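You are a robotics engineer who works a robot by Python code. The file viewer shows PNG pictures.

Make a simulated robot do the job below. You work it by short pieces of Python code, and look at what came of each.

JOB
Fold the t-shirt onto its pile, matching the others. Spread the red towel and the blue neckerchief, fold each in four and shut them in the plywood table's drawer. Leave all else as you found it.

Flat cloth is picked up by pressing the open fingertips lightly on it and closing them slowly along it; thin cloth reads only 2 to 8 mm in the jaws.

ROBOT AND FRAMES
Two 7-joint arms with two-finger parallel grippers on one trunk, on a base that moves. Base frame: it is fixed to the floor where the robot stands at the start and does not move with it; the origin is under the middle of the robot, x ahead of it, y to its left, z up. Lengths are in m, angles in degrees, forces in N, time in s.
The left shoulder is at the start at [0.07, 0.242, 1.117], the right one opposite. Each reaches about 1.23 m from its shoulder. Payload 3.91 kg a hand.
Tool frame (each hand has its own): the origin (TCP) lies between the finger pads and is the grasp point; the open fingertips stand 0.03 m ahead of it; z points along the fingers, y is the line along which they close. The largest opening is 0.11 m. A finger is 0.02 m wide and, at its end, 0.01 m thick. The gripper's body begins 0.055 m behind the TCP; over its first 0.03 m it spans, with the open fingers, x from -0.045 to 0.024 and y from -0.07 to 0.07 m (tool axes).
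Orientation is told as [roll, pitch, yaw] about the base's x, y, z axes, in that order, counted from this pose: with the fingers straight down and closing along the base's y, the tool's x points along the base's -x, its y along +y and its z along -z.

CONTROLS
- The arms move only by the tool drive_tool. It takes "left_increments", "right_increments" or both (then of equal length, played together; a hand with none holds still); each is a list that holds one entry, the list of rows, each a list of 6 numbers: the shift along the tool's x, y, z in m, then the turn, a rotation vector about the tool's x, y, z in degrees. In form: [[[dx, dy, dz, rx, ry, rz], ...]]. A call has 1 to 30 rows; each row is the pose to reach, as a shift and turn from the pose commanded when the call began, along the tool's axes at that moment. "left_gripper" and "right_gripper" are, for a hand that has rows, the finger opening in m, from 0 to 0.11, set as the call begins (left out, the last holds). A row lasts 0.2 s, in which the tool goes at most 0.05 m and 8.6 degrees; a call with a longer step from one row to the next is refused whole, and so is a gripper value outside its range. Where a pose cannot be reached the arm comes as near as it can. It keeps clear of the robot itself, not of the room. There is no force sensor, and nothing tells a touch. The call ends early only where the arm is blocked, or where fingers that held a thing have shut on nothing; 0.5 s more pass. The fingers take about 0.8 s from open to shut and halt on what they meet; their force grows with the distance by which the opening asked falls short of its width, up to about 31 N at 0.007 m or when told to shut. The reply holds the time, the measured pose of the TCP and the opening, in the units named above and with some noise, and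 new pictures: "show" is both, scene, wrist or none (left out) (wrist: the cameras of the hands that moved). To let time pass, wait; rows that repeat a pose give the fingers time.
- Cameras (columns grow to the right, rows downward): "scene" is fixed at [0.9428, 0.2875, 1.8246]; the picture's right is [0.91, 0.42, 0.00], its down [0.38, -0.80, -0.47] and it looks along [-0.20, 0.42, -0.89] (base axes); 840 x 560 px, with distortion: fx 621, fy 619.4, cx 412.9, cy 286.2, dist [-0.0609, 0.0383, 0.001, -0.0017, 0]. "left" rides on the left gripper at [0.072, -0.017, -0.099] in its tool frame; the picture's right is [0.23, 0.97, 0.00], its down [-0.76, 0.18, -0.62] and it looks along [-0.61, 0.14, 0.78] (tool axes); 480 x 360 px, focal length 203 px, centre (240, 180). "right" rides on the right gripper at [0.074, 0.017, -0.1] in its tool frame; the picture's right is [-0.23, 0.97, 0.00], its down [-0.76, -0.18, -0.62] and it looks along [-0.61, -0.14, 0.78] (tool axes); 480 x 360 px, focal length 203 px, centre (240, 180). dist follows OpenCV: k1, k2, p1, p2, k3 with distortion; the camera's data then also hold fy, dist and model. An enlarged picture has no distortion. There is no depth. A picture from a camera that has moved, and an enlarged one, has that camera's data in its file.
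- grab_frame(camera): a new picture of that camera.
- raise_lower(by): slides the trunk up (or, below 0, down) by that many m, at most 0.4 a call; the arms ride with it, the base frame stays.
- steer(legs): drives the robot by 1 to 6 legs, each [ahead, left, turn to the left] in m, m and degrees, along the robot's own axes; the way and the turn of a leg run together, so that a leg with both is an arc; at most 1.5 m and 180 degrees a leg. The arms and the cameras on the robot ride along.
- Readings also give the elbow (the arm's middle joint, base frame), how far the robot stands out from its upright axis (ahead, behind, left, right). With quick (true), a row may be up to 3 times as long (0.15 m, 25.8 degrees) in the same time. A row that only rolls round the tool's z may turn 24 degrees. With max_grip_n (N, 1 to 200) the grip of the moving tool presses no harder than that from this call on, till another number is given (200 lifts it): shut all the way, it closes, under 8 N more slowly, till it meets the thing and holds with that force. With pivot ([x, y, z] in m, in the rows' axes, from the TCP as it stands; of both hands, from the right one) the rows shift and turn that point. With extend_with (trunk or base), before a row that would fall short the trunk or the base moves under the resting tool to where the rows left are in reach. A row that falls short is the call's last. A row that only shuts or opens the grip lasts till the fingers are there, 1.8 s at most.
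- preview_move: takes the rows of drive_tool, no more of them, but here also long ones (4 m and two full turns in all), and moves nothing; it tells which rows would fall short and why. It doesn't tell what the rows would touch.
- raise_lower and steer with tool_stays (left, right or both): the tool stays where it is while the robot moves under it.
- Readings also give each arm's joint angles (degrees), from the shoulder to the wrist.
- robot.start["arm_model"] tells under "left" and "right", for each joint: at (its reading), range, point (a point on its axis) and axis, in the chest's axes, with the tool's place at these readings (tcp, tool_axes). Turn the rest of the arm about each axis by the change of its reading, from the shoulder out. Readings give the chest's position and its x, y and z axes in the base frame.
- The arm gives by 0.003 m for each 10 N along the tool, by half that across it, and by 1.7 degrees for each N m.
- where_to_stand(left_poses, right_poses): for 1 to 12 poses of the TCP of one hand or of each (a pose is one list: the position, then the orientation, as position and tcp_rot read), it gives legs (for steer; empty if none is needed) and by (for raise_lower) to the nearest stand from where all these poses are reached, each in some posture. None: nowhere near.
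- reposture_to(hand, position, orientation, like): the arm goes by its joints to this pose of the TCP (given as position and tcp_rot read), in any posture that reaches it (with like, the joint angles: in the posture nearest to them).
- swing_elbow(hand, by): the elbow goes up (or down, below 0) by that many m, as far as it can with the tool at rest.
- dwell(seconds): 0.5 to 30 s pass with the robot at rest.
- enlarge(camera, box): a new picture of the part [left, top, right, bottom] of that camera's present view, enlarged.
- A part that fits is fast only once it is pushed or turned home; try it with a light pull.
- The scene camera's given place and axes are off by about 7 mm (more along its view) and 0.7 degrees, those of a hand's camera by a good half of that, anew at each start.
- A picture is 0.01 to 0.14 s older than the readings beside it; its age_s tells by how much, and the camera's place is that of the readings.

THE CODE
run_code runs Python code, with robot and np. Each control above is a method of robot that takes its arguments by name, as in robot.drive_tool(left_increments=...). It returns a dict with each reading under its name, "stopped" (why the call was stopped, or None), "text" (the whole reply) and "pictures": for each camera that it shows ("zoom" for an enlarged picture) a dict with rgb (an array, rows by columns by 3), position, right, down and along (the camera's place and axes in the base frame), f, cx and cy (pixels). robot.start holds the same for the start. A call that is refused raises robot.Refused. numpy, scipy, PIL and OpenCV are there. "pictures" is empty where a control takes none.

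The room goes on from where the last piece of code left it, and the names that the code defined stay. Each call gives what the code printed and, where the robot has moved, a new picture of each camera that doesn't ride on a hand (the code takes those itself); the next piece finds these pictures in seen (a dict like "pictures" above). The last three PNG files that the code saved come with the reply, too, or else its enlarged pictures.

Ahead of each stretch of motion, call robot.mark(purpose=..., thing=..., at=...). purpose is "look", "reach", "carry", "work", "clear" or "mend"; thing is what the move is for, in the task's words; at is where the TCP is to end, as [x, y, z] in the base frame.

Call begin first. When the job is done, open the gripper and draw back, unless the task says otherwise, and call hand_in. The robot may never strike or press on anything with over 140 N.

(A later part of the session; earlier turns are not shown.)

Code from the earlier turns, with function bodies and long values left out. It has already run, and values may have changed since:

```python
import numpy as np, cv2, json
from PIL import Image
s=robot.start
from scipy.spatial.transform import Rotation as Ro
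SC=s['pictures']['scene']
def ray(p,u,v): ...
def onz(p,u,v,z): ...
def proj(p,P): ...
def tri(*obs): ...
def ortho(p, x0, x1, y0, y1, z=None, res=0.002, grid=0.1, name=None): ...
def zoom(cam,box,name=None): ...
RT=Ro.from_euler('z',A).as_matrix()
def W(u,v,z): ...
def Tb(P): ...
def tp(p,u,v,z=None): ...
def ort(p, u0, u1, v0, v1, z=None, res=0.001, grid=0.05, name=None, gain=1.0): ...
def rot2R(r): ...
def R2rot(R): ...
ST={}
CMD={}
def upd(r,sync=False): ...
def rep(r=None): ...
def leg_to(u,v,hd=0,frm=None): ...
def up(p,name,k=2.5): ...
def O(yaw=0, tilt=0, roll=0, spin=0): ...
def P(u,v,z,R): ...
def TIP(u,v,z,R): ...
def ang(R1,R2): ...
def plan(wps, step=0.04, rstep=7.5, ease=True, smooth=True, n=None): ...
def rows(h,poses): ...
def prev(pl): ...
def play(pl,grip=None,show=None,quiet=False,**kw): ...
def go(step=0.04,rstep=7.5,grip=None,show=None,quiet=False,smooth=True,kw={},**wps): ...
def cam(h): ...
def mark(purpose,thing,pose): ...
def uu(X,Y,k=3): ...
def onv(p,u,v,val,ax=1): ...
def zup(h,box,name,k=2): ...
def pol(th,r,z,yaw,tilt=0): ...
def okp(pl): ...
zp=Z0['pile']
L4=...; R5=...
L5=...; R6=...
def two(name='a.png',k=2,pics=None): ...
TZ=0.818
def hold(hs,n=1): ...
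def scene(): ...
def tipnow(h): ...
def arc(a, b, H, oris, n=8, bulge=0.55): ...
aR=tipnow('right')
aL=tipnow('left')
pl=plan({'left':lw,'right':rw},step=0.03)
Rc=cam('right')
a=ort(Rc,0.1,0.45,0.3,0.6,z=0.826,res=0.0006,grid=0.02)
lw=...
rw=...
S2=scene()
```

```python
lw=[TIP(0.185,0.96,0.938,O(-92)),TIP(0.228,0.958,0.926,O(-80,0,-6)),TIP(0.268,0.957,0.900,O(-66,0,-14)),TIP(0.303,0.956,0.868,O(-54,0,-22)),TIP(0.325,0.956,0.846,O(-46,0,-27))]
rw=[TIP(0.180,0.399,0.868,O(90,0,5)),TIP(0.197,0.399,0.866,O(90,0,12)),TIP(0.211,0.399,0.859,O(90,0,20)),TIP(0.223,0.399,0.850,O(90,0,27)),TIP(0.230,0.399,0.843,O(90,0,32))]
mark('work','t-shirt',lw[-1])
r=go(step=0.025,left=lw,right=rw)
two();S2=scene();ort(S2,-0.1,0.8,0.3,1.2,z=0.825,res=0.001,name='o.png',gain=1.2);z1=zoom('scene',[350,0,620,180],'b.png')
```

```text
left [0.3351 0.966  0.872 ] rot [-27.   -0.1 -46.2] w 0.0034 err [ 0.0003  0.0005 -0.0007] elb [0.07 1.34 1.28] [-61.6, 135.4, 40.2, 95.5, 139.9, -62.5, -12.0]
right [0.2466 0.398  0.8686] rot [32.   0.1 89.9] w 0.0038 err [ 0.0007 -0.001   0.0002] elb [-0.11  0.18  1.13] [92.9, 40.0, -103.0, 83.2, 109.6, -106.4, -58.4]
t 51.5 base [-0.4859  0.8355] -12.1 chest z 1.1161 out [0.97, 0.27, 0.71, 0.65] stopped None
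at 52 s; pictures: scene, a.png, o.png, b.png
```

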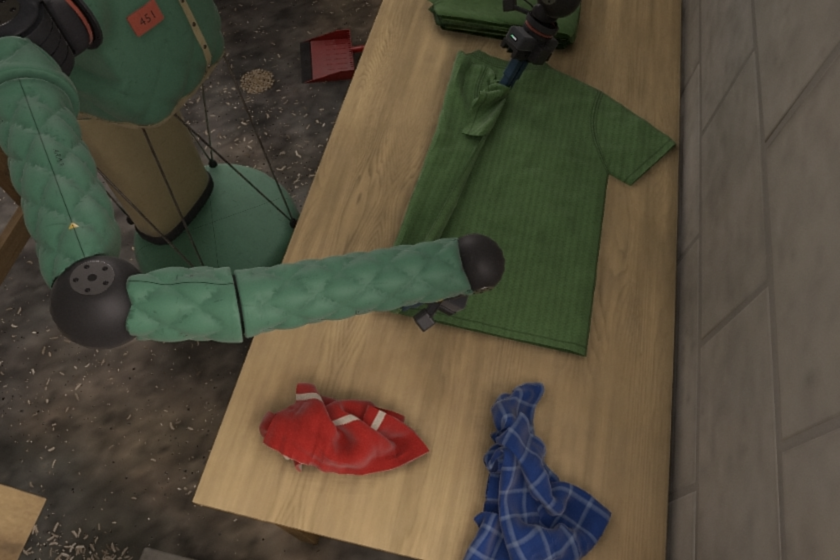

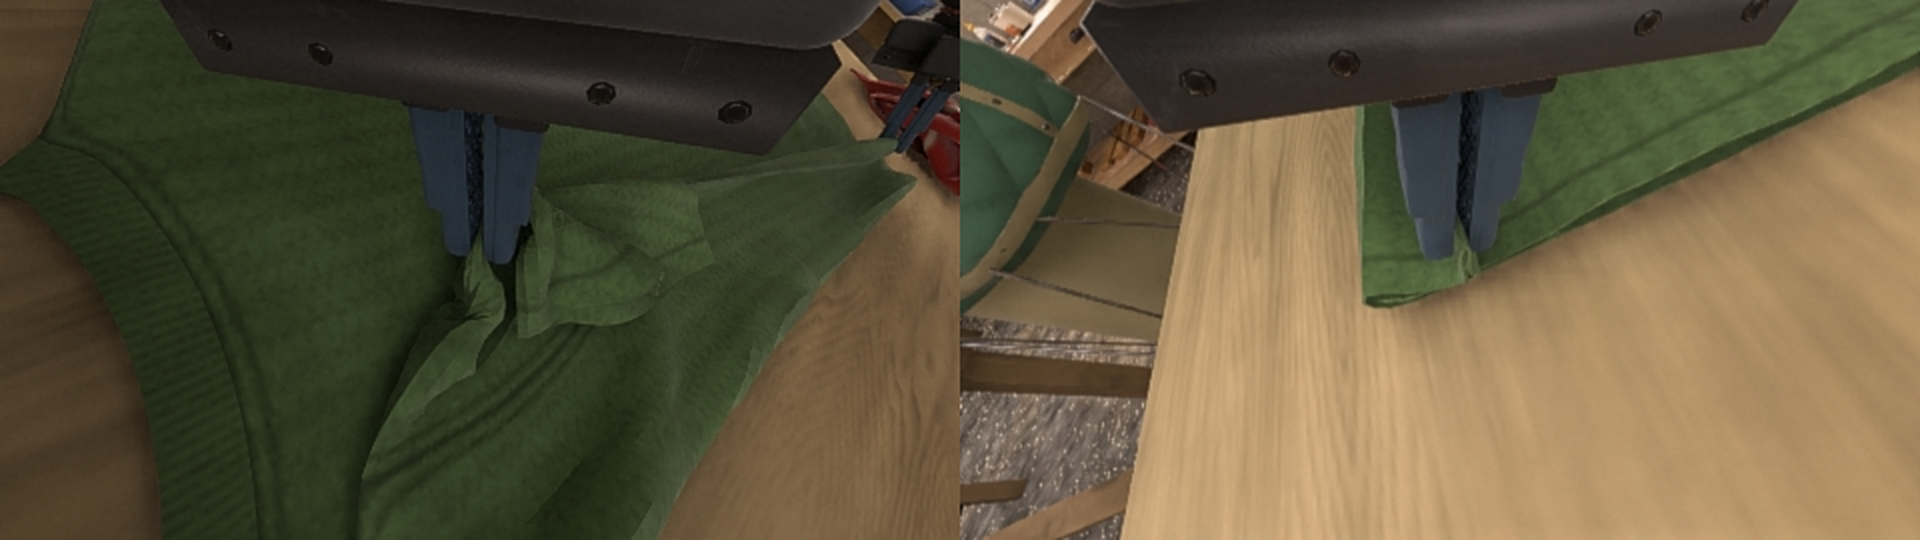

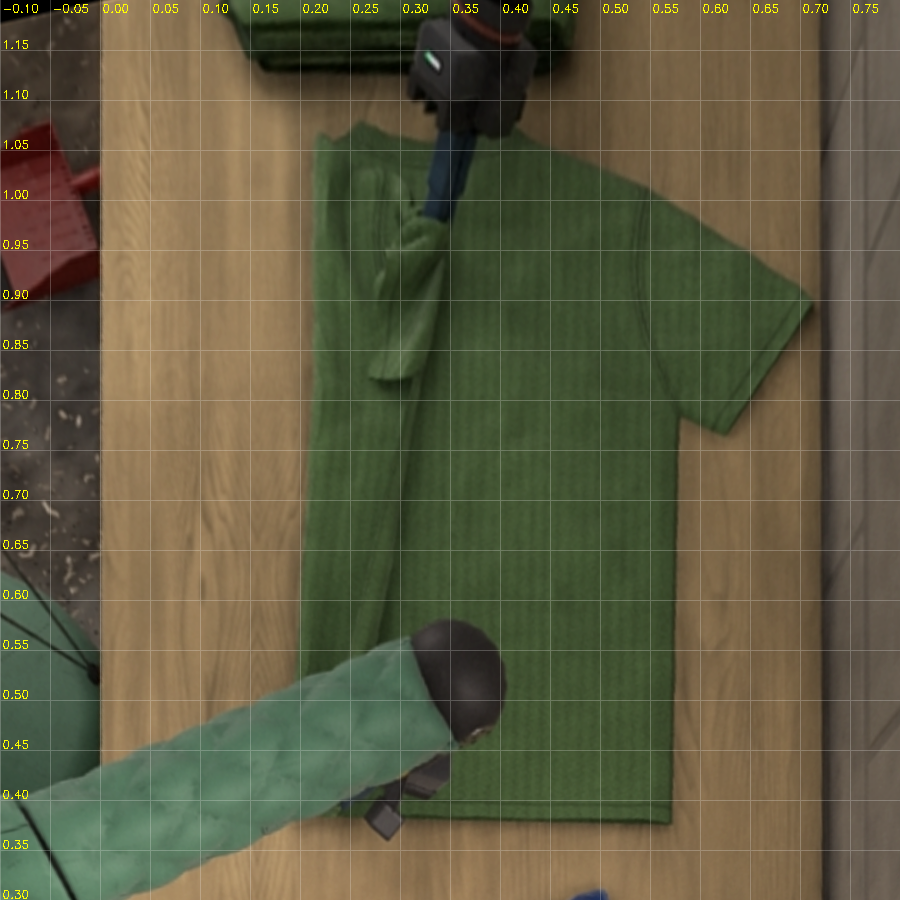

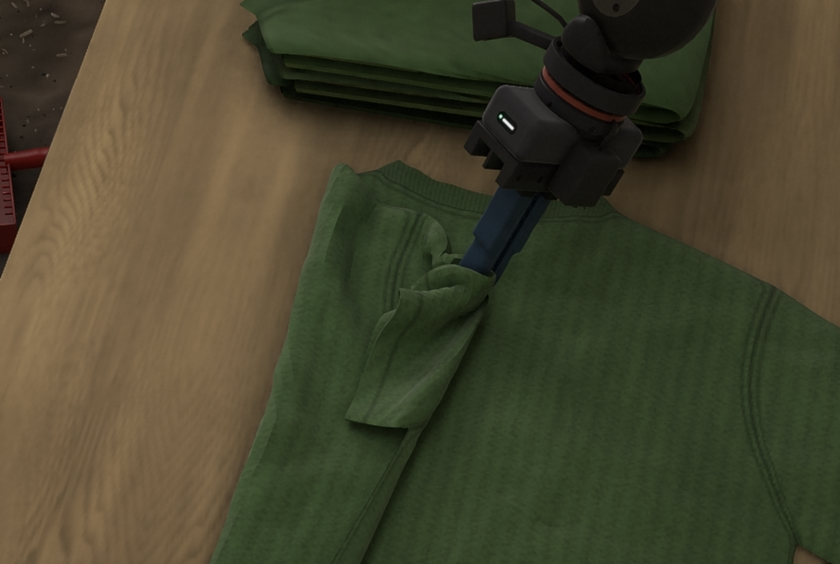

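```python
def along(pose,d,dz=0): p,R=pose;return (p+d*R[:,2]+np.array([0,0,dz]),R)
def release(hs,then,w=0.04,pre=0.006,back=0.04,step=0.04,n0=2,**kw):
    # open, ease up, draw back along the fingers, then go on through the waypoints in `then`
    start={h:CMD[h] for h in hs};head={h:[along(start[h],0,pre*(i+1)/n0) for i in range(n0)] for h in hs}
    for h in then:
        if h not in hs: start[h]=CMD[h];head[h]=[CMD[h]]*n0
    for h in head: CMD[h]=head[h][-1]
    pl=plan({h:[along(head[h][-1],-back if h in hs else 0,0.005 if h in hs else 0)]+list(then.get(h,[])) for h in head},step=step)
    for h in head: CMD[h]=start[h]
    pl={h:head[h]+pl[h] for h in head}
    assert okp(pl)
    return play(pl,grip={h:w for h in hs},**kw)
th={'left':[P(0.42,0.93,0.96,O(-30,0,0))],'right':[P(0.33,0.38,0.96,O(78))]}
mark('clear','t-shirt',th['left'][0])
r=release(['left','right'],th,w=0.045)
l=leg_to(-0.35,0.82,0);print(l)
mark('reach','t-shirt',P(0.51,1.10,0.96,O()))
r=robot.steer(legs=[l]);upd(r,True);rep()
S2=scene();ort(S2,-0.1,0.8,0.3,1.2,z=0.825,res=0.001,name='o.png',gain=1.2);two();
```

```text
PREVIEW 9 rows: every row is in reach
left [0.4208 0.93   0.9595] rot [ -0.2   0.3 -30.1] w 0.0447 err [ 0.0008 -0.     -0.0005] elb [0.08 1.26 1.35] [-56.2, 145.1, 41.6, 90.4, 119.7, -65.3, 18.9]
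right [0.3305 0.3785 0.9604] rot [ 0.  -0.1 77.9] w 0.0454 err [ 0.0005 -0.0015  0.0004] elb [-0.13  0.16  1.19] [100.8, 43.0, -101.8, 86.1, 97.8, -85.6, -47.9]
t 53.8 base [-0.4859  0.8355] -12.1 chest z 1.117 out [0.95, 0.27, 0.63, 0.68] stopped None
[0.1370481061401487, -0.0010455286806894265, 12.1]
left [0.5158 1.1024 0.9601] rot [  0.    0.  -18.2] w 0.0447 err [0. 0. 0.] elb [0.12 1.36 1.35] [-56.0, 145.0, 41.5, 90.7, 119.4, -65.0, 19.0]
right [0.5436 0.5437 0.9599] rot [-0.  -0.1 89.9] w 0.0454 err [0. 0. 0.] elb [0.14 0.24 1.19] [100.8, 43.0, -101.8, 86.0, 97.8, -85.7, -48.0]
t 56.6 base [-0.3517  0.8257] -0.1 chest z 1.1169 out [0.95, 0.27, 0.63, 0.68] stopped None
at 57 s; pictures: scene, o.png, a.png
```

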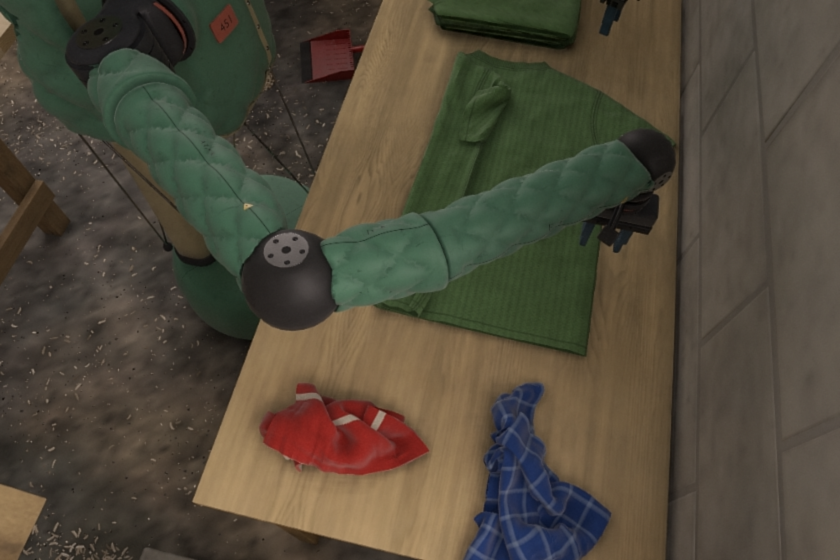

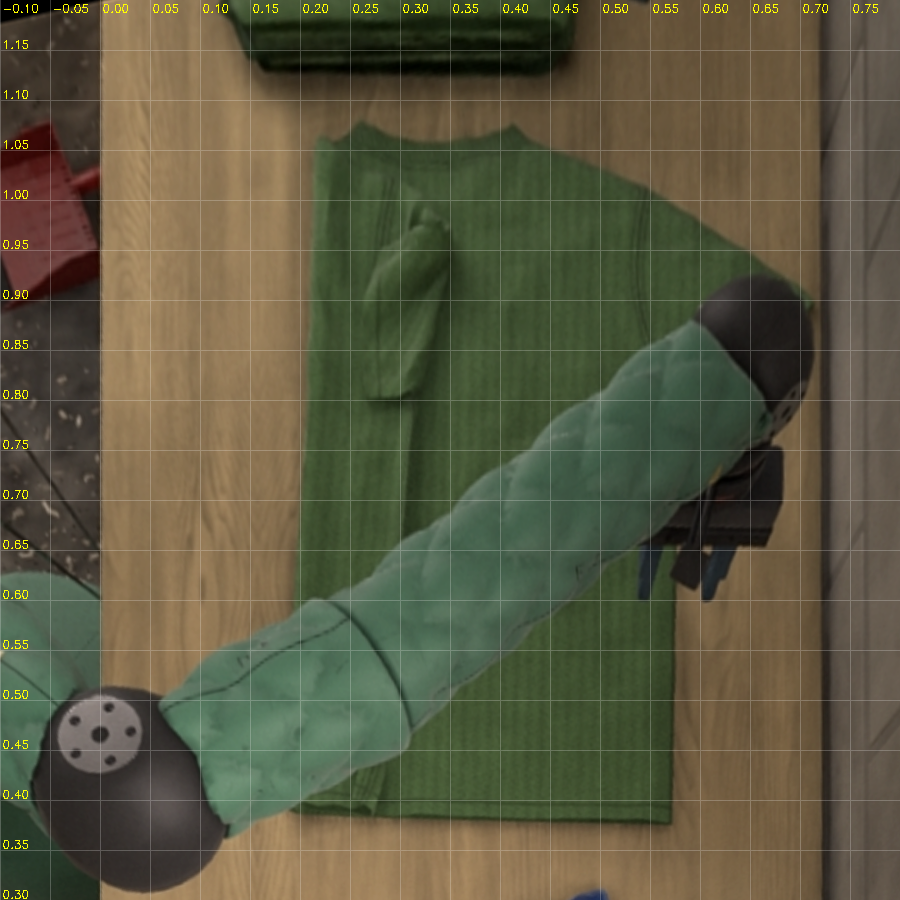

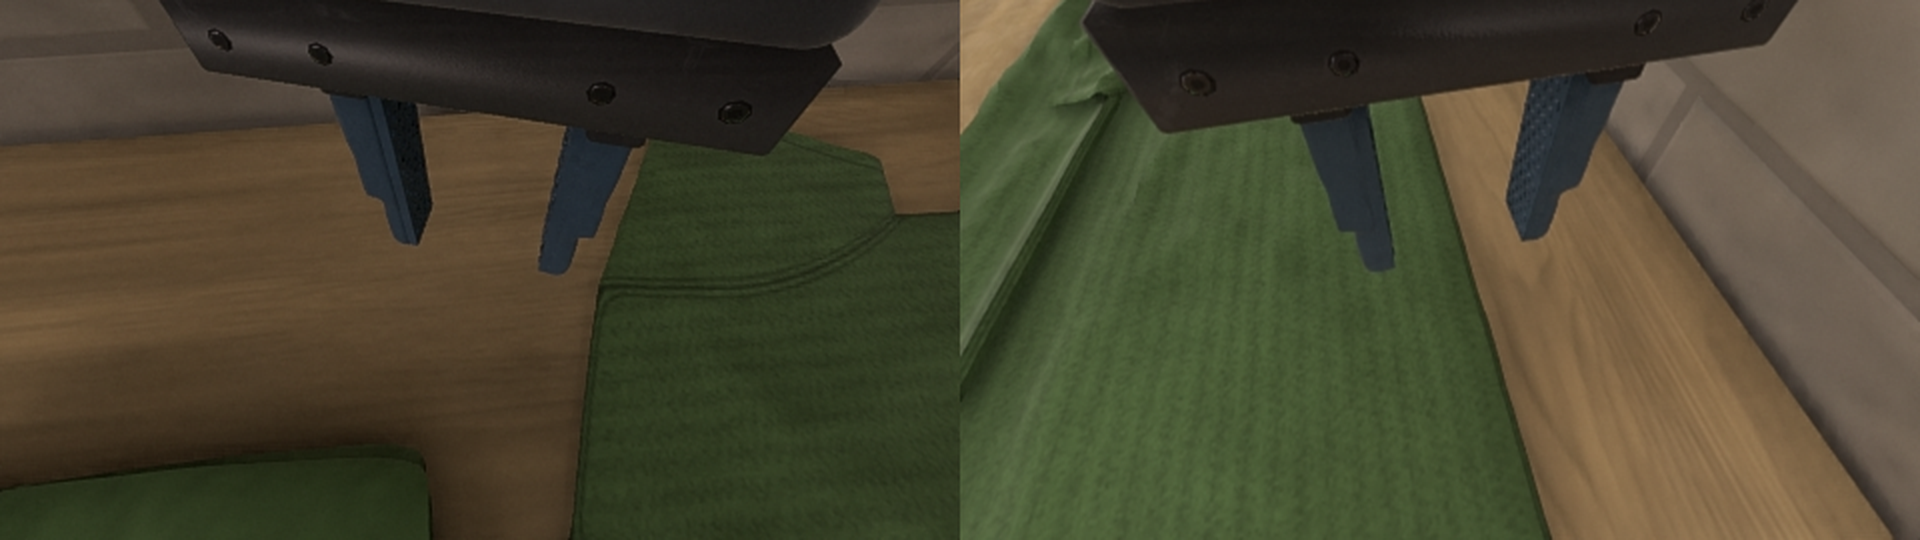

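```python
gR=(0.560,0.396);gL=(0.628,0.945)
rw=[P(0.556,0.43,0.915,O(90)),P(*gR,0.868,O(90))]
lw=[P(0.605,0.98,0.915,O(-31)),P(*gL,0.868,O(-34))]
pl=plan({'left':lw,'right':rw})
if okp(pl):
    mark('reach','t-shirt',rw[-1])
    r=play(pl)
    Lc,Rc=two()
    a=ort(Rc,0.45,0.70,0.3,0.55,z=0.822,res=0.0005,grid=0.02);b=ort(Lc,0.5,0.75,0.83,1.08,z=0.822,res=0.0005,grid=0.02)
    Image.fromarray(np.hstack([a,b])).save('c.png')
```

```text
PREVIEW 7 rows: left hand would fall short: row 2, 3, 4, 5, 6, 7 (row 2: joint 1, 2 at its end (1 is at the shoulder); short by 0.004 m and 0.0 degrees; another posture of the arm reaches the last pose; with extend_with the robot looks for a place from which the rows are in reach)
at 57 s; pictures: scene
```

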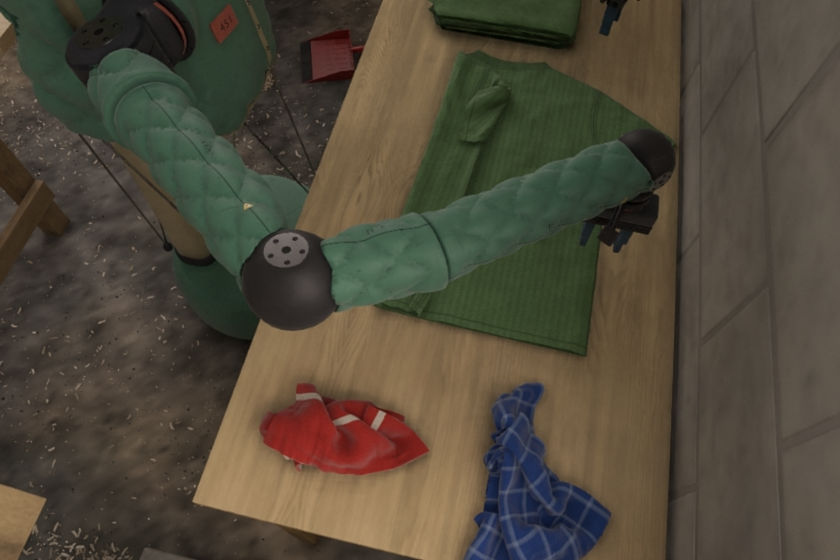

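```python
from scipy.optimize import least_squares
AM=s['arm_model']
def fk(h,q,base=None):
    m=AM[h];R=np.eye(3);t=np.zeros(3);pts=[]
    for i in range(7):
        a=np.array(m['axis'][i]);a/=np.linalg.norm(a);p=np.array(m['point'][i]);pts.append(R@p+t)
        Ri=Ro.from_rotvec(a*np.radians(q[i]-m['at'][i])).as_matrix()
        t=t+R@(p-Ri@p);R=R@Ri
    C=np.array(ST['chest axes']).T;c=np.array(ST['chest position'])
    if base is not None: C,c=base
    return C@(R@np.array(m['tcp'])+t)+c, C@R@np.array(m['tool_axes']).T, np.array([C@p+c for p in pts])
def ik(h,pose,q0,wt=0.0005,base=None):
    rg=np.array(AM[h]['range']);q0=np.clip(q0,rg[:,0]+1,rg[:,1]-1)
    def f(q):
        p,R,_=fk(h,q,base);return np.r_[(p-pose[0])*10,Ro.from_matrix(Ro.from_matrix(R).as_matrix().T@pose[1]).as_rotvec()*2,wt*(q-q0)/10]
    x=least_squares(f,q0,bounds=(rg[:,0],rg[:,1]));return x.x,np.linalg.norm(x.fun[:6])
for h in('left','right'):
    p,R,pts=fk(h,ST[h+'_joint angles']);print(Tb(p),Tb(ST[h+'_position']),Tb(pts[1]),Tb(pts[3]),Tb(pts[5]))
for pose in [P(0.12,1.30,1.0,O(-34)),P(0.25,1.25,1.0,O(-34)),P(0.45,1.1,0.98,O(-34)),P(*gL,0.868,O(-34))]:
    for q0 in ([100,45,-100,86,100,-85,0],[100,45,100,86,-100,-85,0],[100,45,-100,86,-80,85,0]):
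        q,e=ik('left',pose,np.array(q0,float));print(Tb(pose[0]),q.round(0),round(e,4),Tb(fk('left',q)[2][3]).round(2))
```

```text
[0.5031 1.0923 0.974 ] [0.5158 1.1024 0.9601] [-0.2815  1.0535  1.1195] [0.1123 1.3415 1.3556] [0.5006 1.0904 1.1639]
[0.5311 0.5341 0.9694] [0.5436 0.5437 0.9599] [-0.2811  0.5685  1.1145] [0.1334 0.2258 1.1831] [0.5286 0.5321 1.1593]
[0.12 1.3  1.  ] [104.  94. -94. 134.  97. -97.   7.] 0.0 [-0.28  1.6   1.12]
[0.12 1.3  1.  ] [ 159.    4.  147.  134. -162.  -28.  -83.] 0.0 [-0.06  1.11  1.61]
[0.12 1.3  1.  ] [ 160.   97. -147.  134.  -85.  103. -172.] 0.0174 [-0.27  1.59  1.07]
[0.25 1.25 1.  ] [105.  77. -99. 122.  96. -93.  10.] 0.0 [-0.13  1.57  1.16]
[0.25 1.25 1.  ] [ 146.  -11.  147.  122. -138.  -42.  -92.] 0.0 [0.04 0.96 1.54]
[0.25 1.25 1.  ] [ 103.   77.  -96.  122.  -84.   94. -169.] 0.0 [-0.13  1.57  1.16]
[0.45 1.1  0.98] [ 102.   50. -101.   99.   98.  -86.   14.] 0.0 [0.09 1.44 1.2 ]
[0.45 1.1  0.98] [ 131.  -23.  147.   97. -129.  -59.  -76.] 0.1645 [0.12 0.86 1.43]
[0.45 1.1  0.98] [  99.   50.  -96.   99.  -84.   89. -166.] 0.0 [0.09 1.45 1.18]
[0.628 0.945 0.868] [  92.   24. -102.   65.   97.  -81.    6.] 0.0 [0.23 1.24 1.14]
[0.628 0.945 0.868] [ 110.  -23.  147.   60. -134.  -66.  -50.] 0.1884 [0.2  0.86 1.26]
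[0.628 0.945 0.868] [  88.   24.  -93.   65.  -90.   85. -172.] 0.0376 [0.23 1.24 1.1 ]
at 57 s; pictures: none, as the robot has not moved
```

```python
q0=np.array(ST['left_joint angles'])
for tgt in [P(0.22,1.27,1.02,O(-34)),P(0.35,1.15,1.02,O(-34))]:
    q1,e=ik('left',tgt,np.array([104,82,-98,125,96,-94,9.]));print(q1.round(0))
    for a in np.linspace(0,1,9):
        p,R,pts=fk('left',q0+(q1-q0)*a);print(round(a,2),Tb(p).round(2),(RT.T@R[:,2]).round(2),Tb(pts[3]).round(2))
```

```text
[106.  81. -96. 124.  98. -96.   9.]
0.0 [0.5  1.09 0.97] [ 0.01  0.01 -1.  ] [0.11 1.34 1.36]
0.12 [0.45 1.29 1.09] [ 0.08  0.16 -0.98] [-0.02  1.41  1.43]
0.25 [0.34 1.44 1.15] [ 0.08  0.2  -0.98] [-0.15  1.47  1.45]
0.38 [0.24 1.52 1.14] [ 0.06  0.14 -0.99] [-0.27  1.52  1.4 ]
0.5 [0.17 1.54 1.08] [ 0.05  0.03 -1.  ] [-0.34  1.56  1.32]
0.62 [0.16 1.51 1.02] [ 0.04 -0.09 -1.  ] [-0.35  1.58  1.23]
0.75 [0.18 1.43 0.99] [ 0.01 -0.16 -0.99] [-0.31  1.59  1.16]
0.88 [0.21 1.35 0.99] [-0.01 -0.13 -0.99] [-0.24  1.59  1.13]
1.0 [0.22 1.27 1.02] [ 0. -0. -1.] [-0.17  1.58  1.15]
[103.  61. -97. 112.  98. -92.  16.]
0.0 [0.5  1.09 0.97] [ 0.01  0.01 -1.  ] [0.11 1.34 1.36]
0.12 [0.45 1.31 1.08] [ 0.09  0.13 -0.99] [-0.03  1.43  1.42]
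0.25 [0.35 1.48 1.12] [ 0.1   0.13 -0.99] [-0.16  1.5   1.41]
0.38 [0.26 1.56 1.08] [ 0.1   0.02 -0.99] [-0.26  1.55  1.34]
0.5 [0.22 1.55 1.01] [ 0.09 -0.13 -0.99] [-0.29  1.58  1.24]
0.62 [0.24 1.48 0.95] [ 0.06 -0.26 -0.96] [-0.26  1.59  1.14]
0.75 [0.29 1.36 0.93] [ 0.01 -0.3  -0.95] [-0.18  1.59  1.09]
0.88 [0.33 1.24 0.96] [-0.03 -0.21 -0.98] [-0.08  1.56  1.11]
1.0 [0.35 1.15 1.02] [ 0. -0. -1.] [0.   1.51 1.19]
at 57 s; pictures: none, as the robot has not moved
```

```python
tgt=P(0.22,1.28,1.03,O(-34));q1,e=ik('left',tgt,np.array([104,82,-98,125,96,-94,9.]))
mark('reach','t-shirt',tgt)
r=robot.reposture_to(hand='left',position=tgt[0].tolist(),orientation=R2rot(tgt[1]).tolist(),like=q1.tolist());upd(r,True);rep()
rw=[P(0.556,0.43,0.915,O(90)),P(*gR,0.868,O(90))]
lw=[P(0.57,0.99,0.93,O(-34)),P(*gL,0.868,O(-34))]
pl=plan({'left':lw,'right':rw})
if okp(pl):
    mark('reach','t-shirt',lw[-1])
    r=play(pl)
    Lc,Rc=two()
    a=ort(Rc,0.45,0.70,0.3,0.55,z=0.822,res=0.0005,grid=0.02);b=ort(Lc,0.5,0.75,0.83,1.08,z=0.822,res=0.0005,grid=0.02)
    Image.fromarray(np.hstack([a,b])).save('c.png')
```

```text
left [0.2208 1.2794 1.0299] rot [ -0.4   0.1 -34. ] w 0.0447 err [0. 0. 0.] elb [-0.17  1.59  1.14] [102.0, 81.7, -89.5, 125.2, 98.6, -98.8, 10.0]
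right [0.5437 0.5447 0.96  ] rot [ 0.1  0.  89.9] w 0.0454 err [0. 0. 0.] elb [0.14 0.24 1.19] [100.8, 42.7, -102.2, 85.5, 98.1, -85.4, -48.3]
t 68.2 base [-0.3518  0.8256] -0.1 chest z 1.1171 out [0.95, 0.27, 0.86, 0.67] stopped None
PREVIEW 16 rows: every row is in reach
left [0.6288 0.9464 0.8681] rot [  0.3   0.1 -34. ] w 0.0447 err [0.0008 0.0014 0.0001] elb [0.23 1.26 1.11] [89.6, 24.9, -95.0, 67.9, 91.0, -84.6, 9.0]
right [0.5602 0.3962 0.8675] rot [-0.  -0.1 89.9] w 0.0454 err [ 0.0002  0.0002 -0.0005] elb [0.1  0.19 1.14] [95.0, 49.7, -103.5, 79.4, 94.7, -80.6, -60.9]
t 72.6 base [-0.3518  0.8256] -0.1 chest z 1.1178 out [1.04, 0.27, 0.52, 0.72] stopped None
at 73 s; pictures: scene, a.png, c.png
```

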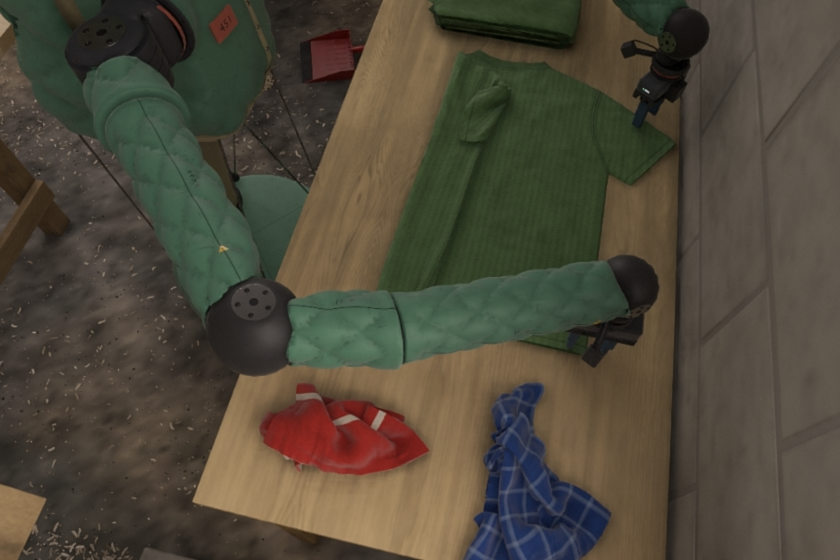

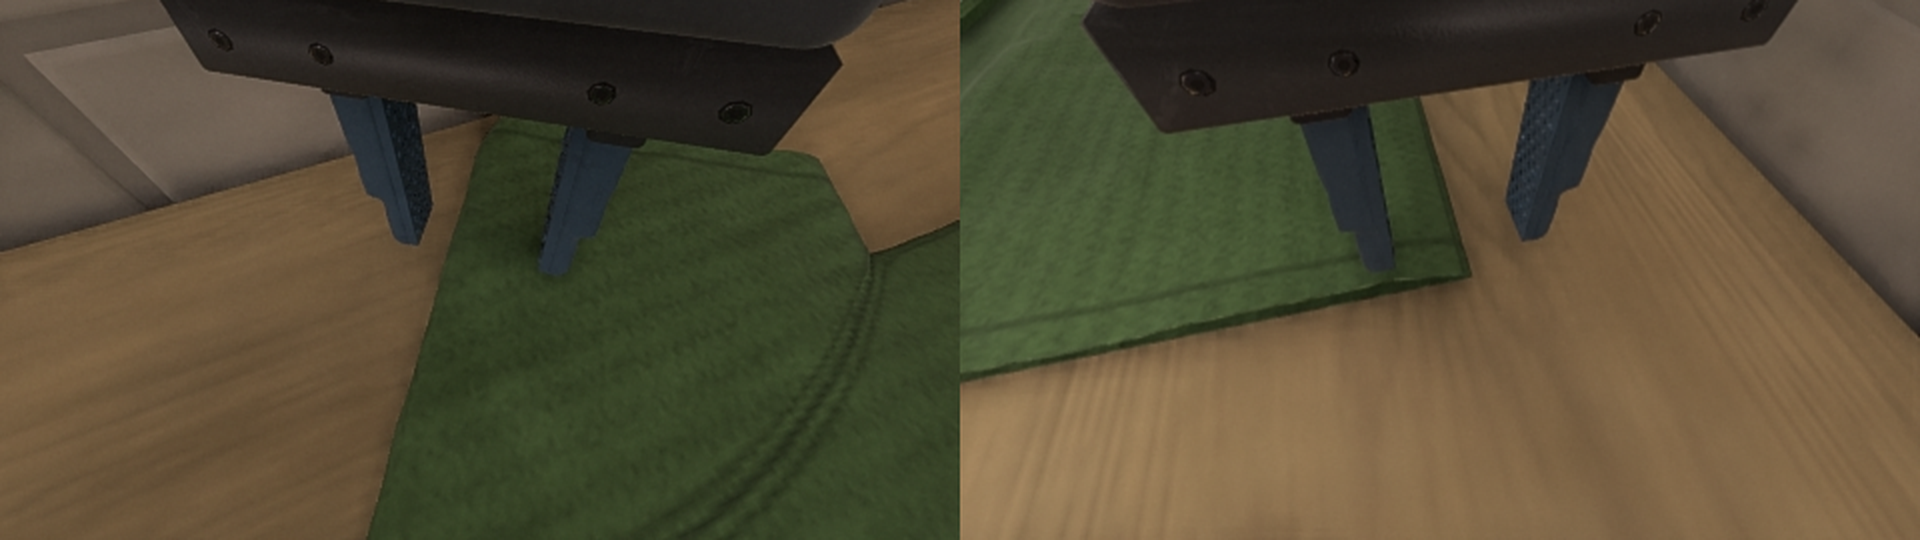

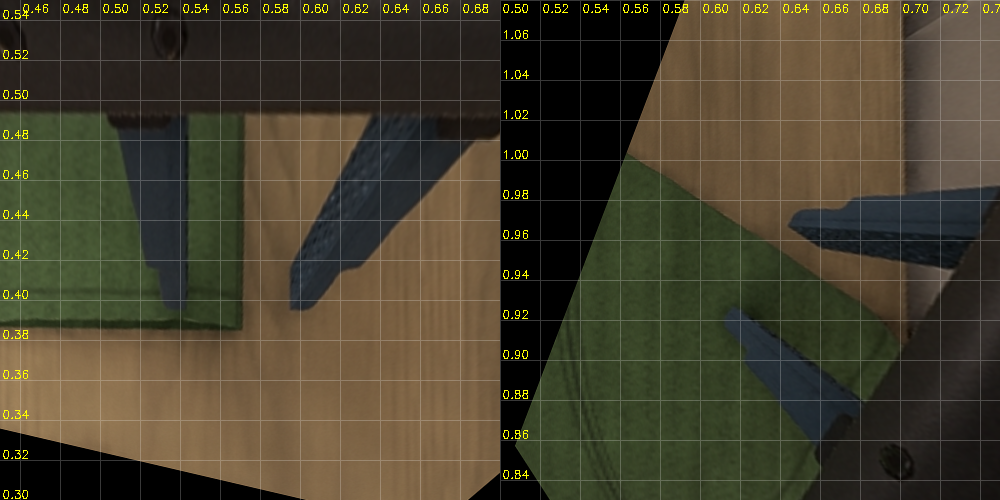

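```python
def tipcorners(h,w=None):
    p=np.array(ST[h+'_position']);R=rot2R(ST[h+'_tcp_rot']);w=ST[h+'_gripper_width'] if w is None else w
    return np.array([p+R@np.array([x,sy*(w/2+d),0.03]) for sy in(-1,1) for x,d in((0.01,0),(-0.01,0),(-0.01,0.01),(0.01,0.01))])
def overlay(p,pts,k=1):
    im=cv2.resize(p['rgb'],None,fx=k,fy=k,interpolation=cv2.INTER_CUBIC);im=np.clip(im*1.5,0,255).astype(np.uint8)
    for q in proj(p,pts): cv2.circle(im,(int(round(q[0]*k)),int(round(q[1]*k))),2,(255,0,0),-1)
    return im
zl=zoom('left',[180,110,300,200]);zr=zoom('right',[180,110,300,200])
Image.fromarray(np.hstack([overlay(zl,tipcorners('left'),2),overlay(zr,tipcorners('right'),2)])).save('a.png')
sl=zoom('scene',[570,70,710,163]);sr=zoom('scene',[520,290,660,383])
Image.fromarray(np.hstack([overlay(sl,tipcorners('left')),overlay(sr,tipcorners('right'))])).save('b.png')
print(proj(sl,tipcorners('left')).round(0),proj(sr,tipcorners('right')).round(0))
```

```text
[[347. 292.]
 [391. 323.]
 [374. 338.]
 [330. 307.]
 [423. 229.]
 [467. 259.]
 [484. 245.]
 [439. 215.]] [[444. 357.]
 [451. 295.]
 [485. 302.]
 [479. 365.]
 [287. 325.]
 [295. 263.]
 [261. 256.]
 [253. 318.]]
at 73 s; pictures: a.png, b.png
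```

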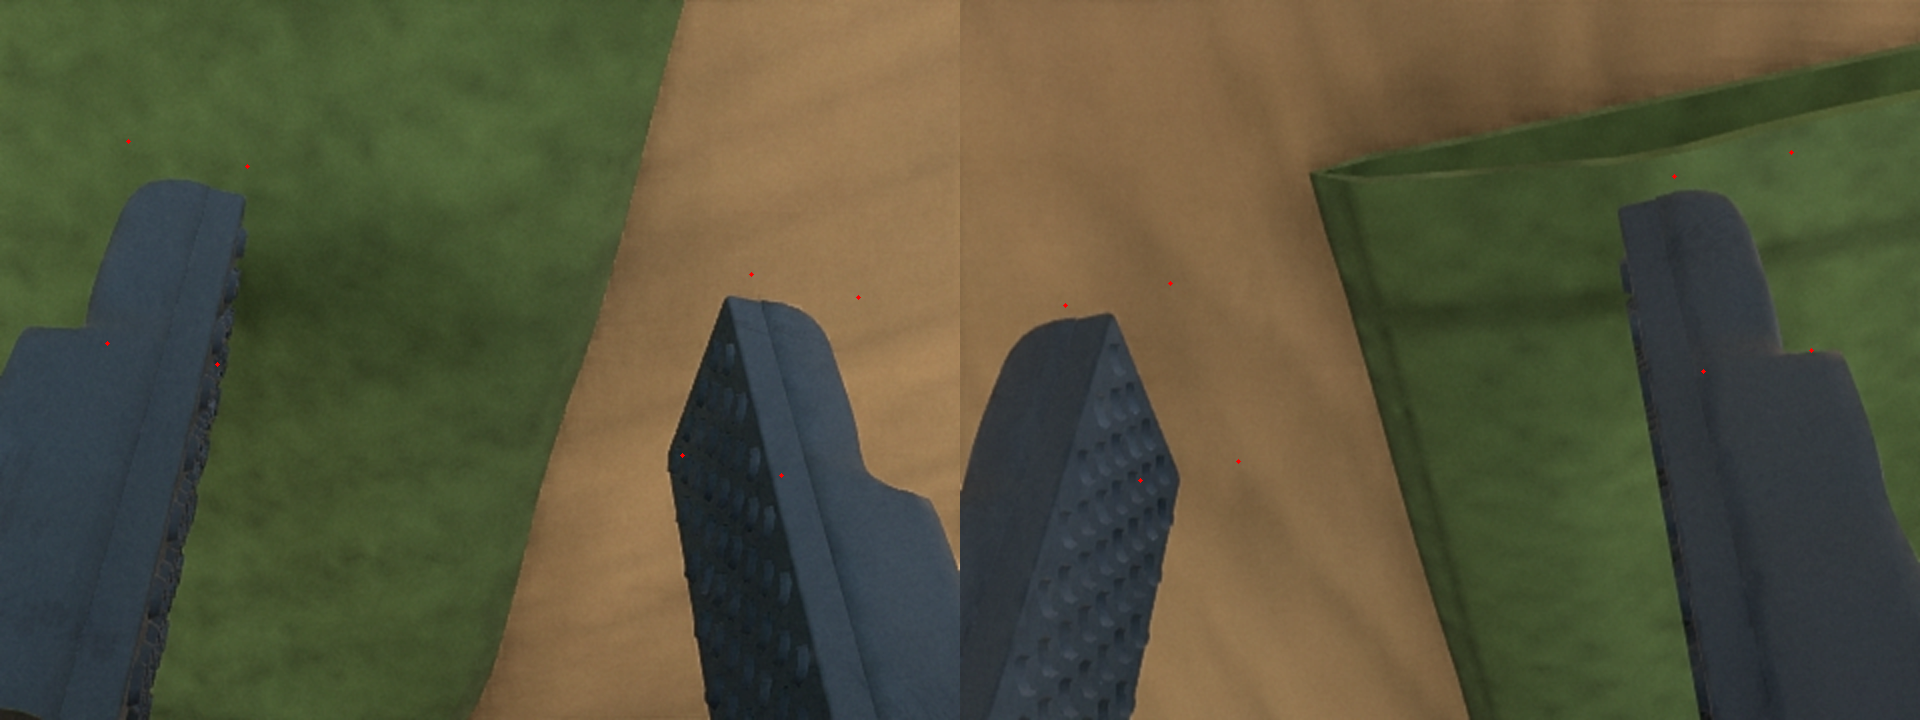

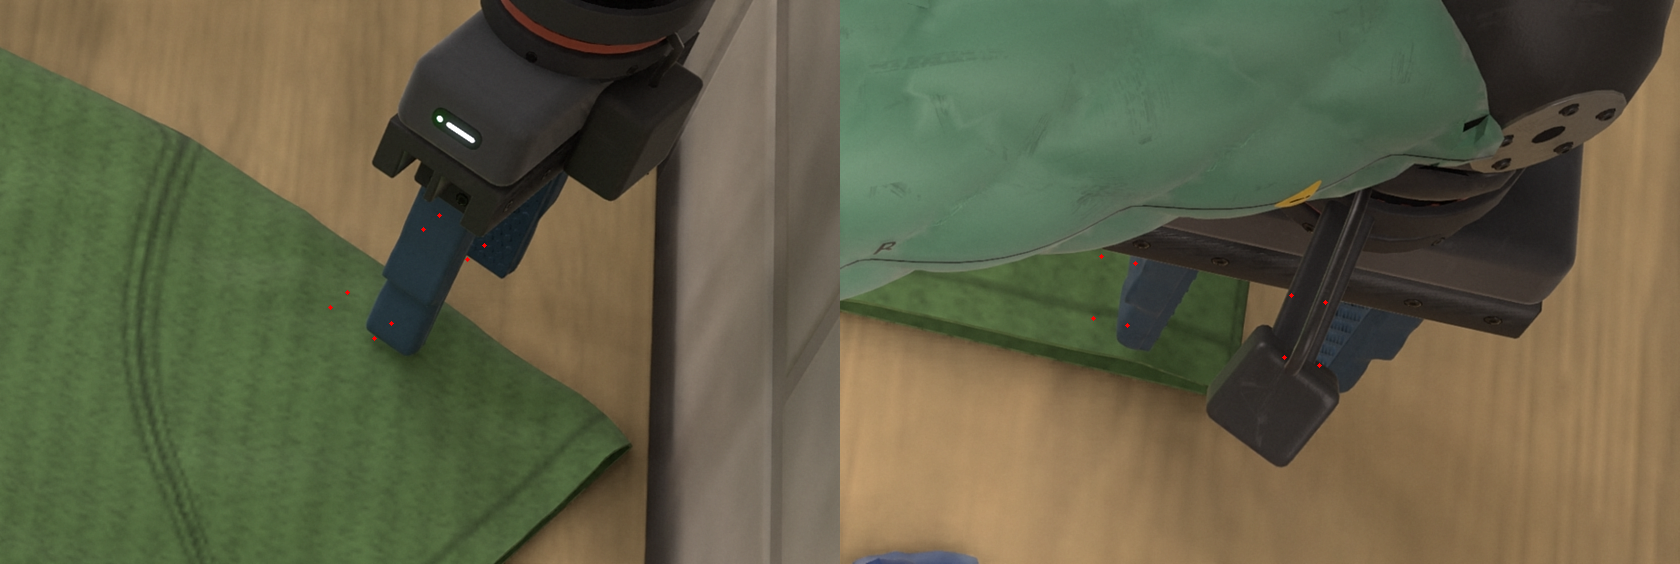

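```python
DH={'left':np.array([-1.4,2.8]),'right':np.array([-7.1,3.4])}
def fixh(p,h):
    if p.get('fixed'): return p
    p=dict(p);d=DH[h]/203/2
    r,dn,al=[np.array(p[k]) for k in('right','down','along')]
    p['position']=np.array(p['position'])-0.138*(d[0]*r+d[1]*dn)
    Rm=Ro.from_rotvec(-d[0]*np.cross(al,r)-d[1]*np.cross(al,dn)).as_matrix()
    p['right'],p['down'],p['along']=Rm@r,Rm@dn,Rm@al;p['fixed']=True;return p
print(proj(fixh(zr,'right'),tipcorners('right'))[[0,1,4]]*2+[960,0],proj(fixh(zl,'left'),tipcorners('left'))[[0,4,5]]*2)
R6f=fixh(R6,'right');L5f=fixh(L5,'left');zrf=fixh(zr,'right');Lcf=fixh(Lc,'left')
pts=[];obs=[]
tl=tipcorners('left');tr=tipcorners('right')
obs+= [(sl,(412,358),tl[2]),(sl,(365,328),tl[3]),(sl,(504,279),tl[5]),(sr,(311,351),tr[4])]
hem0=onz(R6f,*uu(451,505,2),0.8205);print('hem0',Tb(hem0));obs+=[(SC,(323,300),hem0)]*2
hem1=onz(zrf,(1310-960)/2,175/2,0.8205);print('hem1',Tb(hem1));obs+=[(S2,(586,354),hem1)]
pit0=onz(L5f,*uu(218,336,2),0.8205);print('pit0',Tb(pit0));obs+=[(SC,(379,128),pit0)]*2
pit1=onz(Lcf,*uu(870,254+180,2),0.8205);print('pit1',Tb(pit1));obs+=[(S2,(609,176),pit1)]
c0=onz(fixh(R5,'right'),*uu(1220,664),0.818);print('corner',Tb(c0));obs+=[(SC,(194,501),c0)]
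c1=onz(fixh(L4,'left'),*uu(299,427,2),0.8205);print('collar',Tb(c1));obs+=[(zp,(316,217),c1)]
def fixs(p,x=None):
    if x is None:
        if p.get('fixed'): return p
        x=XS
    p=dict(p);Rm=Ro.from_rotvec(x[3:]).as_matrix();p['position']=np.array(p['position'])+x[:3]
    for k in('right','down','along'): p[k]=Rm@np.array(p[k])
    p['fixed']=True;return p
def res(x): return np.r_[np.concatenate([(proj(fixs(p,x),X)[0]-uv)*621/p['f'] for p,uv,X in obs]),x[:3]/0.007,x[3:]/0.012]
sol=least_squares(res,np.zeros(6));XS=sol.x;print(XS[:3],np.degrees(XS[3:]));print(res(np.zeros(6))[:-6].round(1),res(XS)[:-6].round(1))
def cam(h):
    p=robot.grab_frame(camera=h)['pictures'][h];return fixs(p) if h=='scene' else fixh(p,h)
def zoom(c,box,name=None):
    p=robot.enlarge(camera=c,box=[int(b) for b in box])['pictures']['zoom']
    if name: Image.fromarray(p['rgb']).save(name)
    return fixs(p) if c=='scene' else fixh(p,c)
S2=scene();ort(S2,-0.1,0.8,0.3,1.2,z=0.824,res=0.001,name='o.png',gain=1.2);
```

```text
[[1114.495   308.4756]
 [1183.7614  486.0314]
 [1616.2649  204.9405]] [[236.1295 189.1365]
 [739.6337 296.3836]
 [671.5779 476.6449]]
hem0 [0.092  0.3827 0.8205]
hem1 [0.5653 0.3851 0.8205]
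pit0 [0.0838 0.8072 0.8205]
pit1 [0.5753 0.804  0.8205]
corner [-0.0033  0.0115  0.818 ]
collar [0.2497 1.0852 0.8205]
[-0.0036  0.0029 -0.008 ] [0.3099 0.1463 0.4582]
[-6.5 -3.5 -6.1 -3.6 -6.4 -3.5 -4.  -4.5 -2.8 -1.3 -2.8 -1.3 -4.1 -2.5 -4.2 -3.5 -4.2 -3.5 -2.7 -9.   0.4 -8.3 -9.3 -1.7] [-0.5  0.7 -0.1  0.5 -0.2  0.8  0.7  0.9 -0.1  1.8 -0.1  1.8  0.6  3.1 -0.  -1.  -0.  -1.   2.8 -4.8  0.4 -4.2 -4.1  1.4]
at 73 s; pictures: o.png
```

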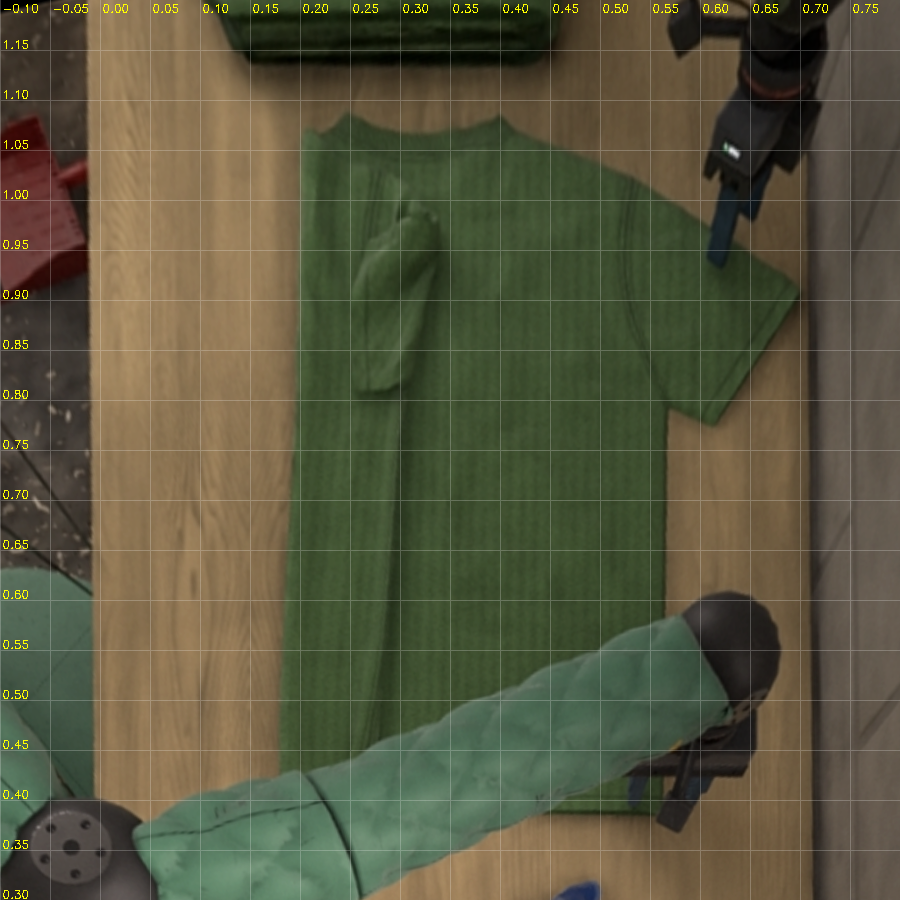

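```python
gR=(0.553,0.402);gL=(0.626,0.941)
mark('work','t-shirt',P(*gR,0.849,O(90)))
r=go(step=0.012,left=[P(*gL,0.849,O(-34))],right=[P(*gR,0.849,O(90))])
r=play(hold(['left','right']),grip=0.0,max_grip_n=7.5)
two();S2=scene();ort(S2,-0.1,0.8,0.3,1.2,z=0.824,res=0.001,name='o.png',gain=1.2);
```

```text
left [0.6264 0.9425 0.8517] rot [  0.3   0.  -34. ] w 0.0447 err [0.0004 0.0015 0.0027] elb [0.23 1.26 1.1 ] [88.5, 24.6, -95.0, 67.9, 90.2, -83.8, 9.3]
right [0.5528 0.402  0.8512] rot [ 0.  0. 90.] w 0.0452 err [-0.0002 -0.      0.0022] elb [0.1  0.19 1.14] [93.9, 49.9, -103.5, 80.6, 93.8, -79.6, -59.9]
t 73.7 base [-0.3518  0.8256] -0.1 chest z 1.1181 out [1.03, 0.27, 0.52, 0.72] stopped None
left [0.6264 0.9423 0.8517] rot [  0.2  -0.2 -34. ] w 0.0036 err [0.0004 0.0013 0.0027] elb [0.23 1.26 1.1 ] [88.3, 24.7, -94.7, 67.9, 90.0, -83.7, 9.2]
right [0.5532 0.402  0.8513] rot [ 0.1 -0.2 89.8] w 0.0028 err [ 0.0002 -0.      0.0023] elb [0.1  0.19 1.13] [93.7, 49.9, -103.1, 80.4, 93.9, -79.8, -59.9]
t 76.9 base [-0.3518  0.8256] -0.1 chest z 1.1179 out [1.03, 0.27, 0.52, 0.72] stopped None
at 77 s; pictures: scene, a.png, o.png
```

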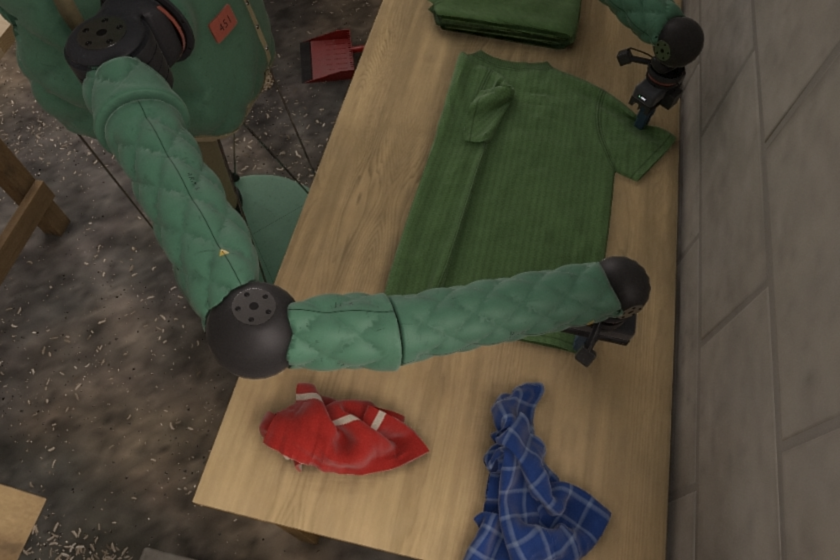

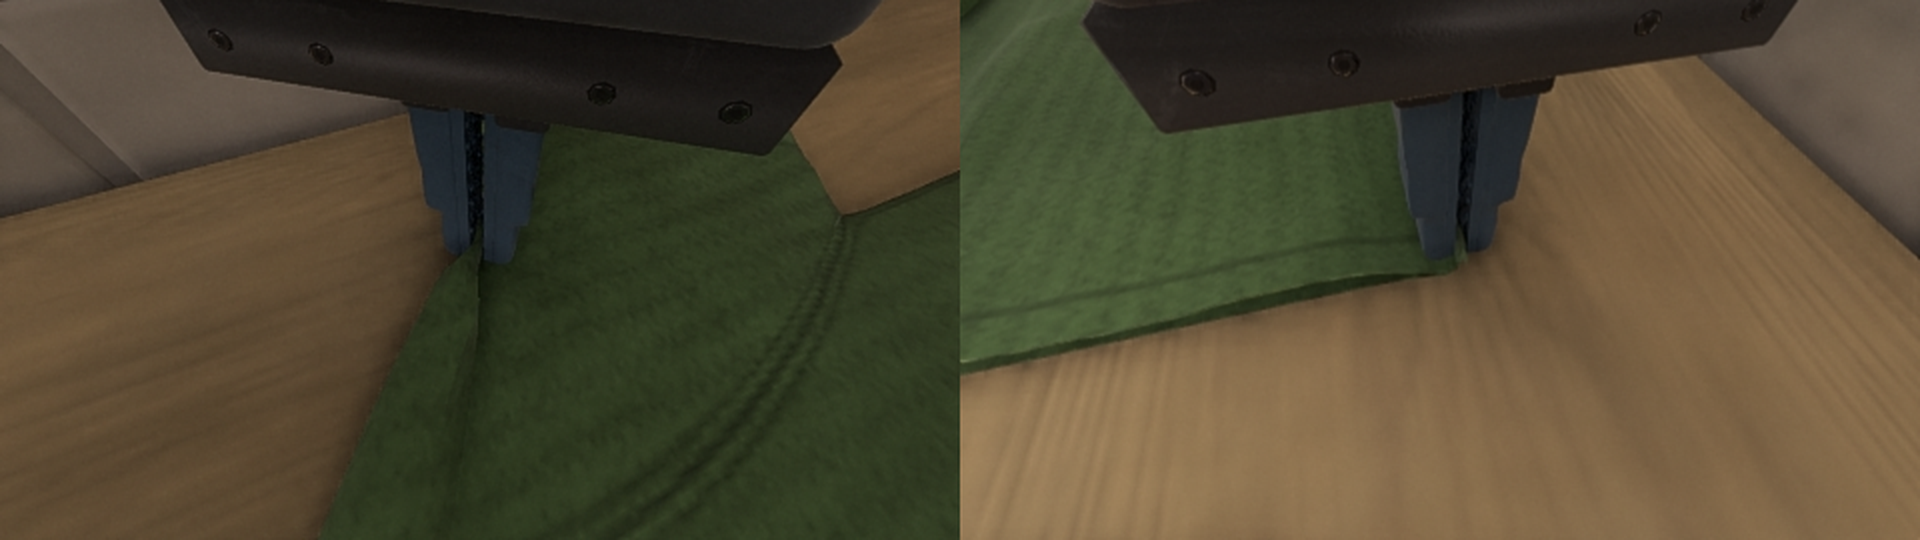

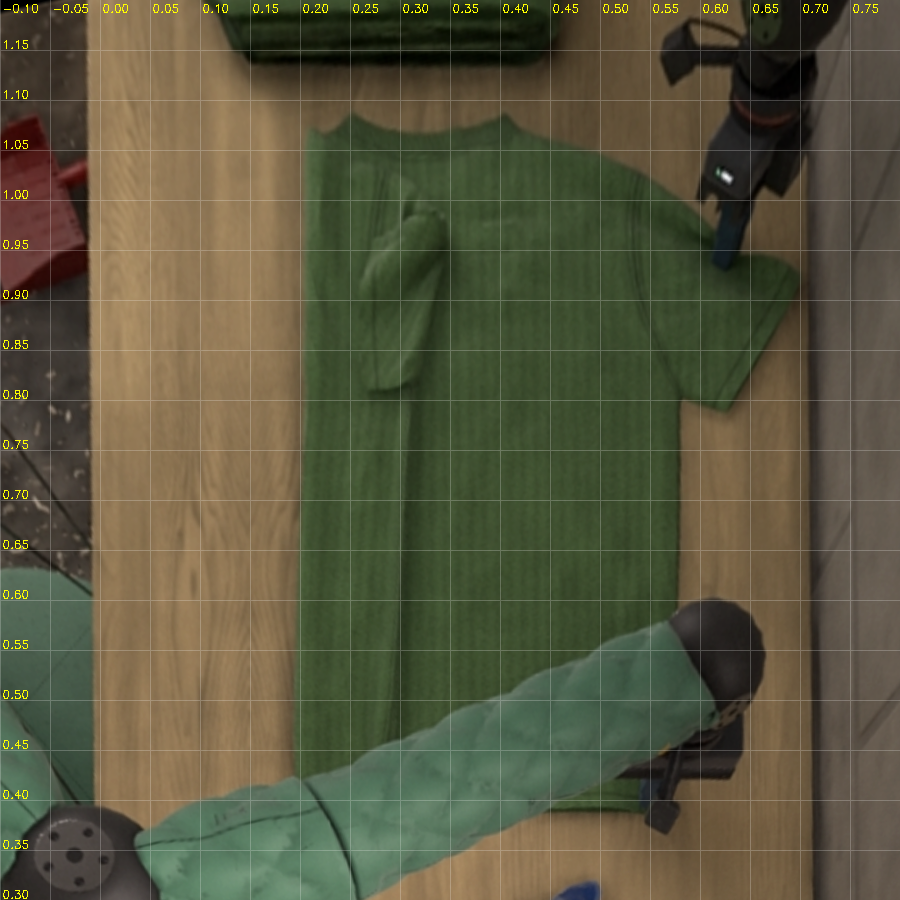

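```python
lw=[TIP(0.595,0.942,0.857,O(-42)),TIP(0.55,0.944,0.897,O(-58)),TIP(0.487,0.946,0.929,O(-84)),TIP(0.447,0.947,0.919,O(-98,0,6)),TIP(0.408,0.948,0.895,O(-112,0,14)),TIP(0.374,0.949,0.866,O(-125,0,22)),TIP(0.353,0.95,0.847,O(-134,0,27))]
rw=[TIP(0.535,0.402,0.841,O(90)),TIP(0.508,0.403,0.866,O(90)),TIP(0.470,0.403,0.885,O(90,0,-5)),TIP(0.446,0.404,0.881,O(90,0,-12)),TIP(0.424,0.404,0.869,O(90,0,-20)),TIP(0.405,0.404,0.854,O(90,0,-27)),TIP(0.395,0.404,0.843,O(90,0,-32))]
pl=plan({'left':lw,'right':rw},step=0.025)
if okp(pl):
    mark('work','t-shirt',lw[-1])
    r=play(pl,grip=0.0,max_grip_n=20)
    two();S2=scene();ort(S2,-0.1,0.8,0.3,1.2,z=0.828,res=0.001,name='o.png',gain=1.2);
```

```text
PREVIEW 17 rows: every row is in reach
left [0.3436 0.9607 0.8729] rot [  27.1    0.5 -134.2] w 0.0032 err [ 0.0004  0.0012 -0.0008] elb [0.07 1.48 1.1 ] [87.4, 53.4, -95.3, 123.7, 70.2, -60.8, -59.4]
right [0.379  0.4035 0.8681] rot [-31.9  -0.2  90. ] w 0.0025 err [-0.0001 -0.0005 -0.0003] elb [-0.09  0.07  1.12] [95.3, 73.7, -105.7, 120.4, 59.0, -59.5, -33.5]
t 81.1 base [-0.3518  0.8256] -0.1 chest z 1.116 out [0.75, 0.27, 0.74, 0.84] stopped None
at 82 s; pictures: scene, a.png, o.png
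```

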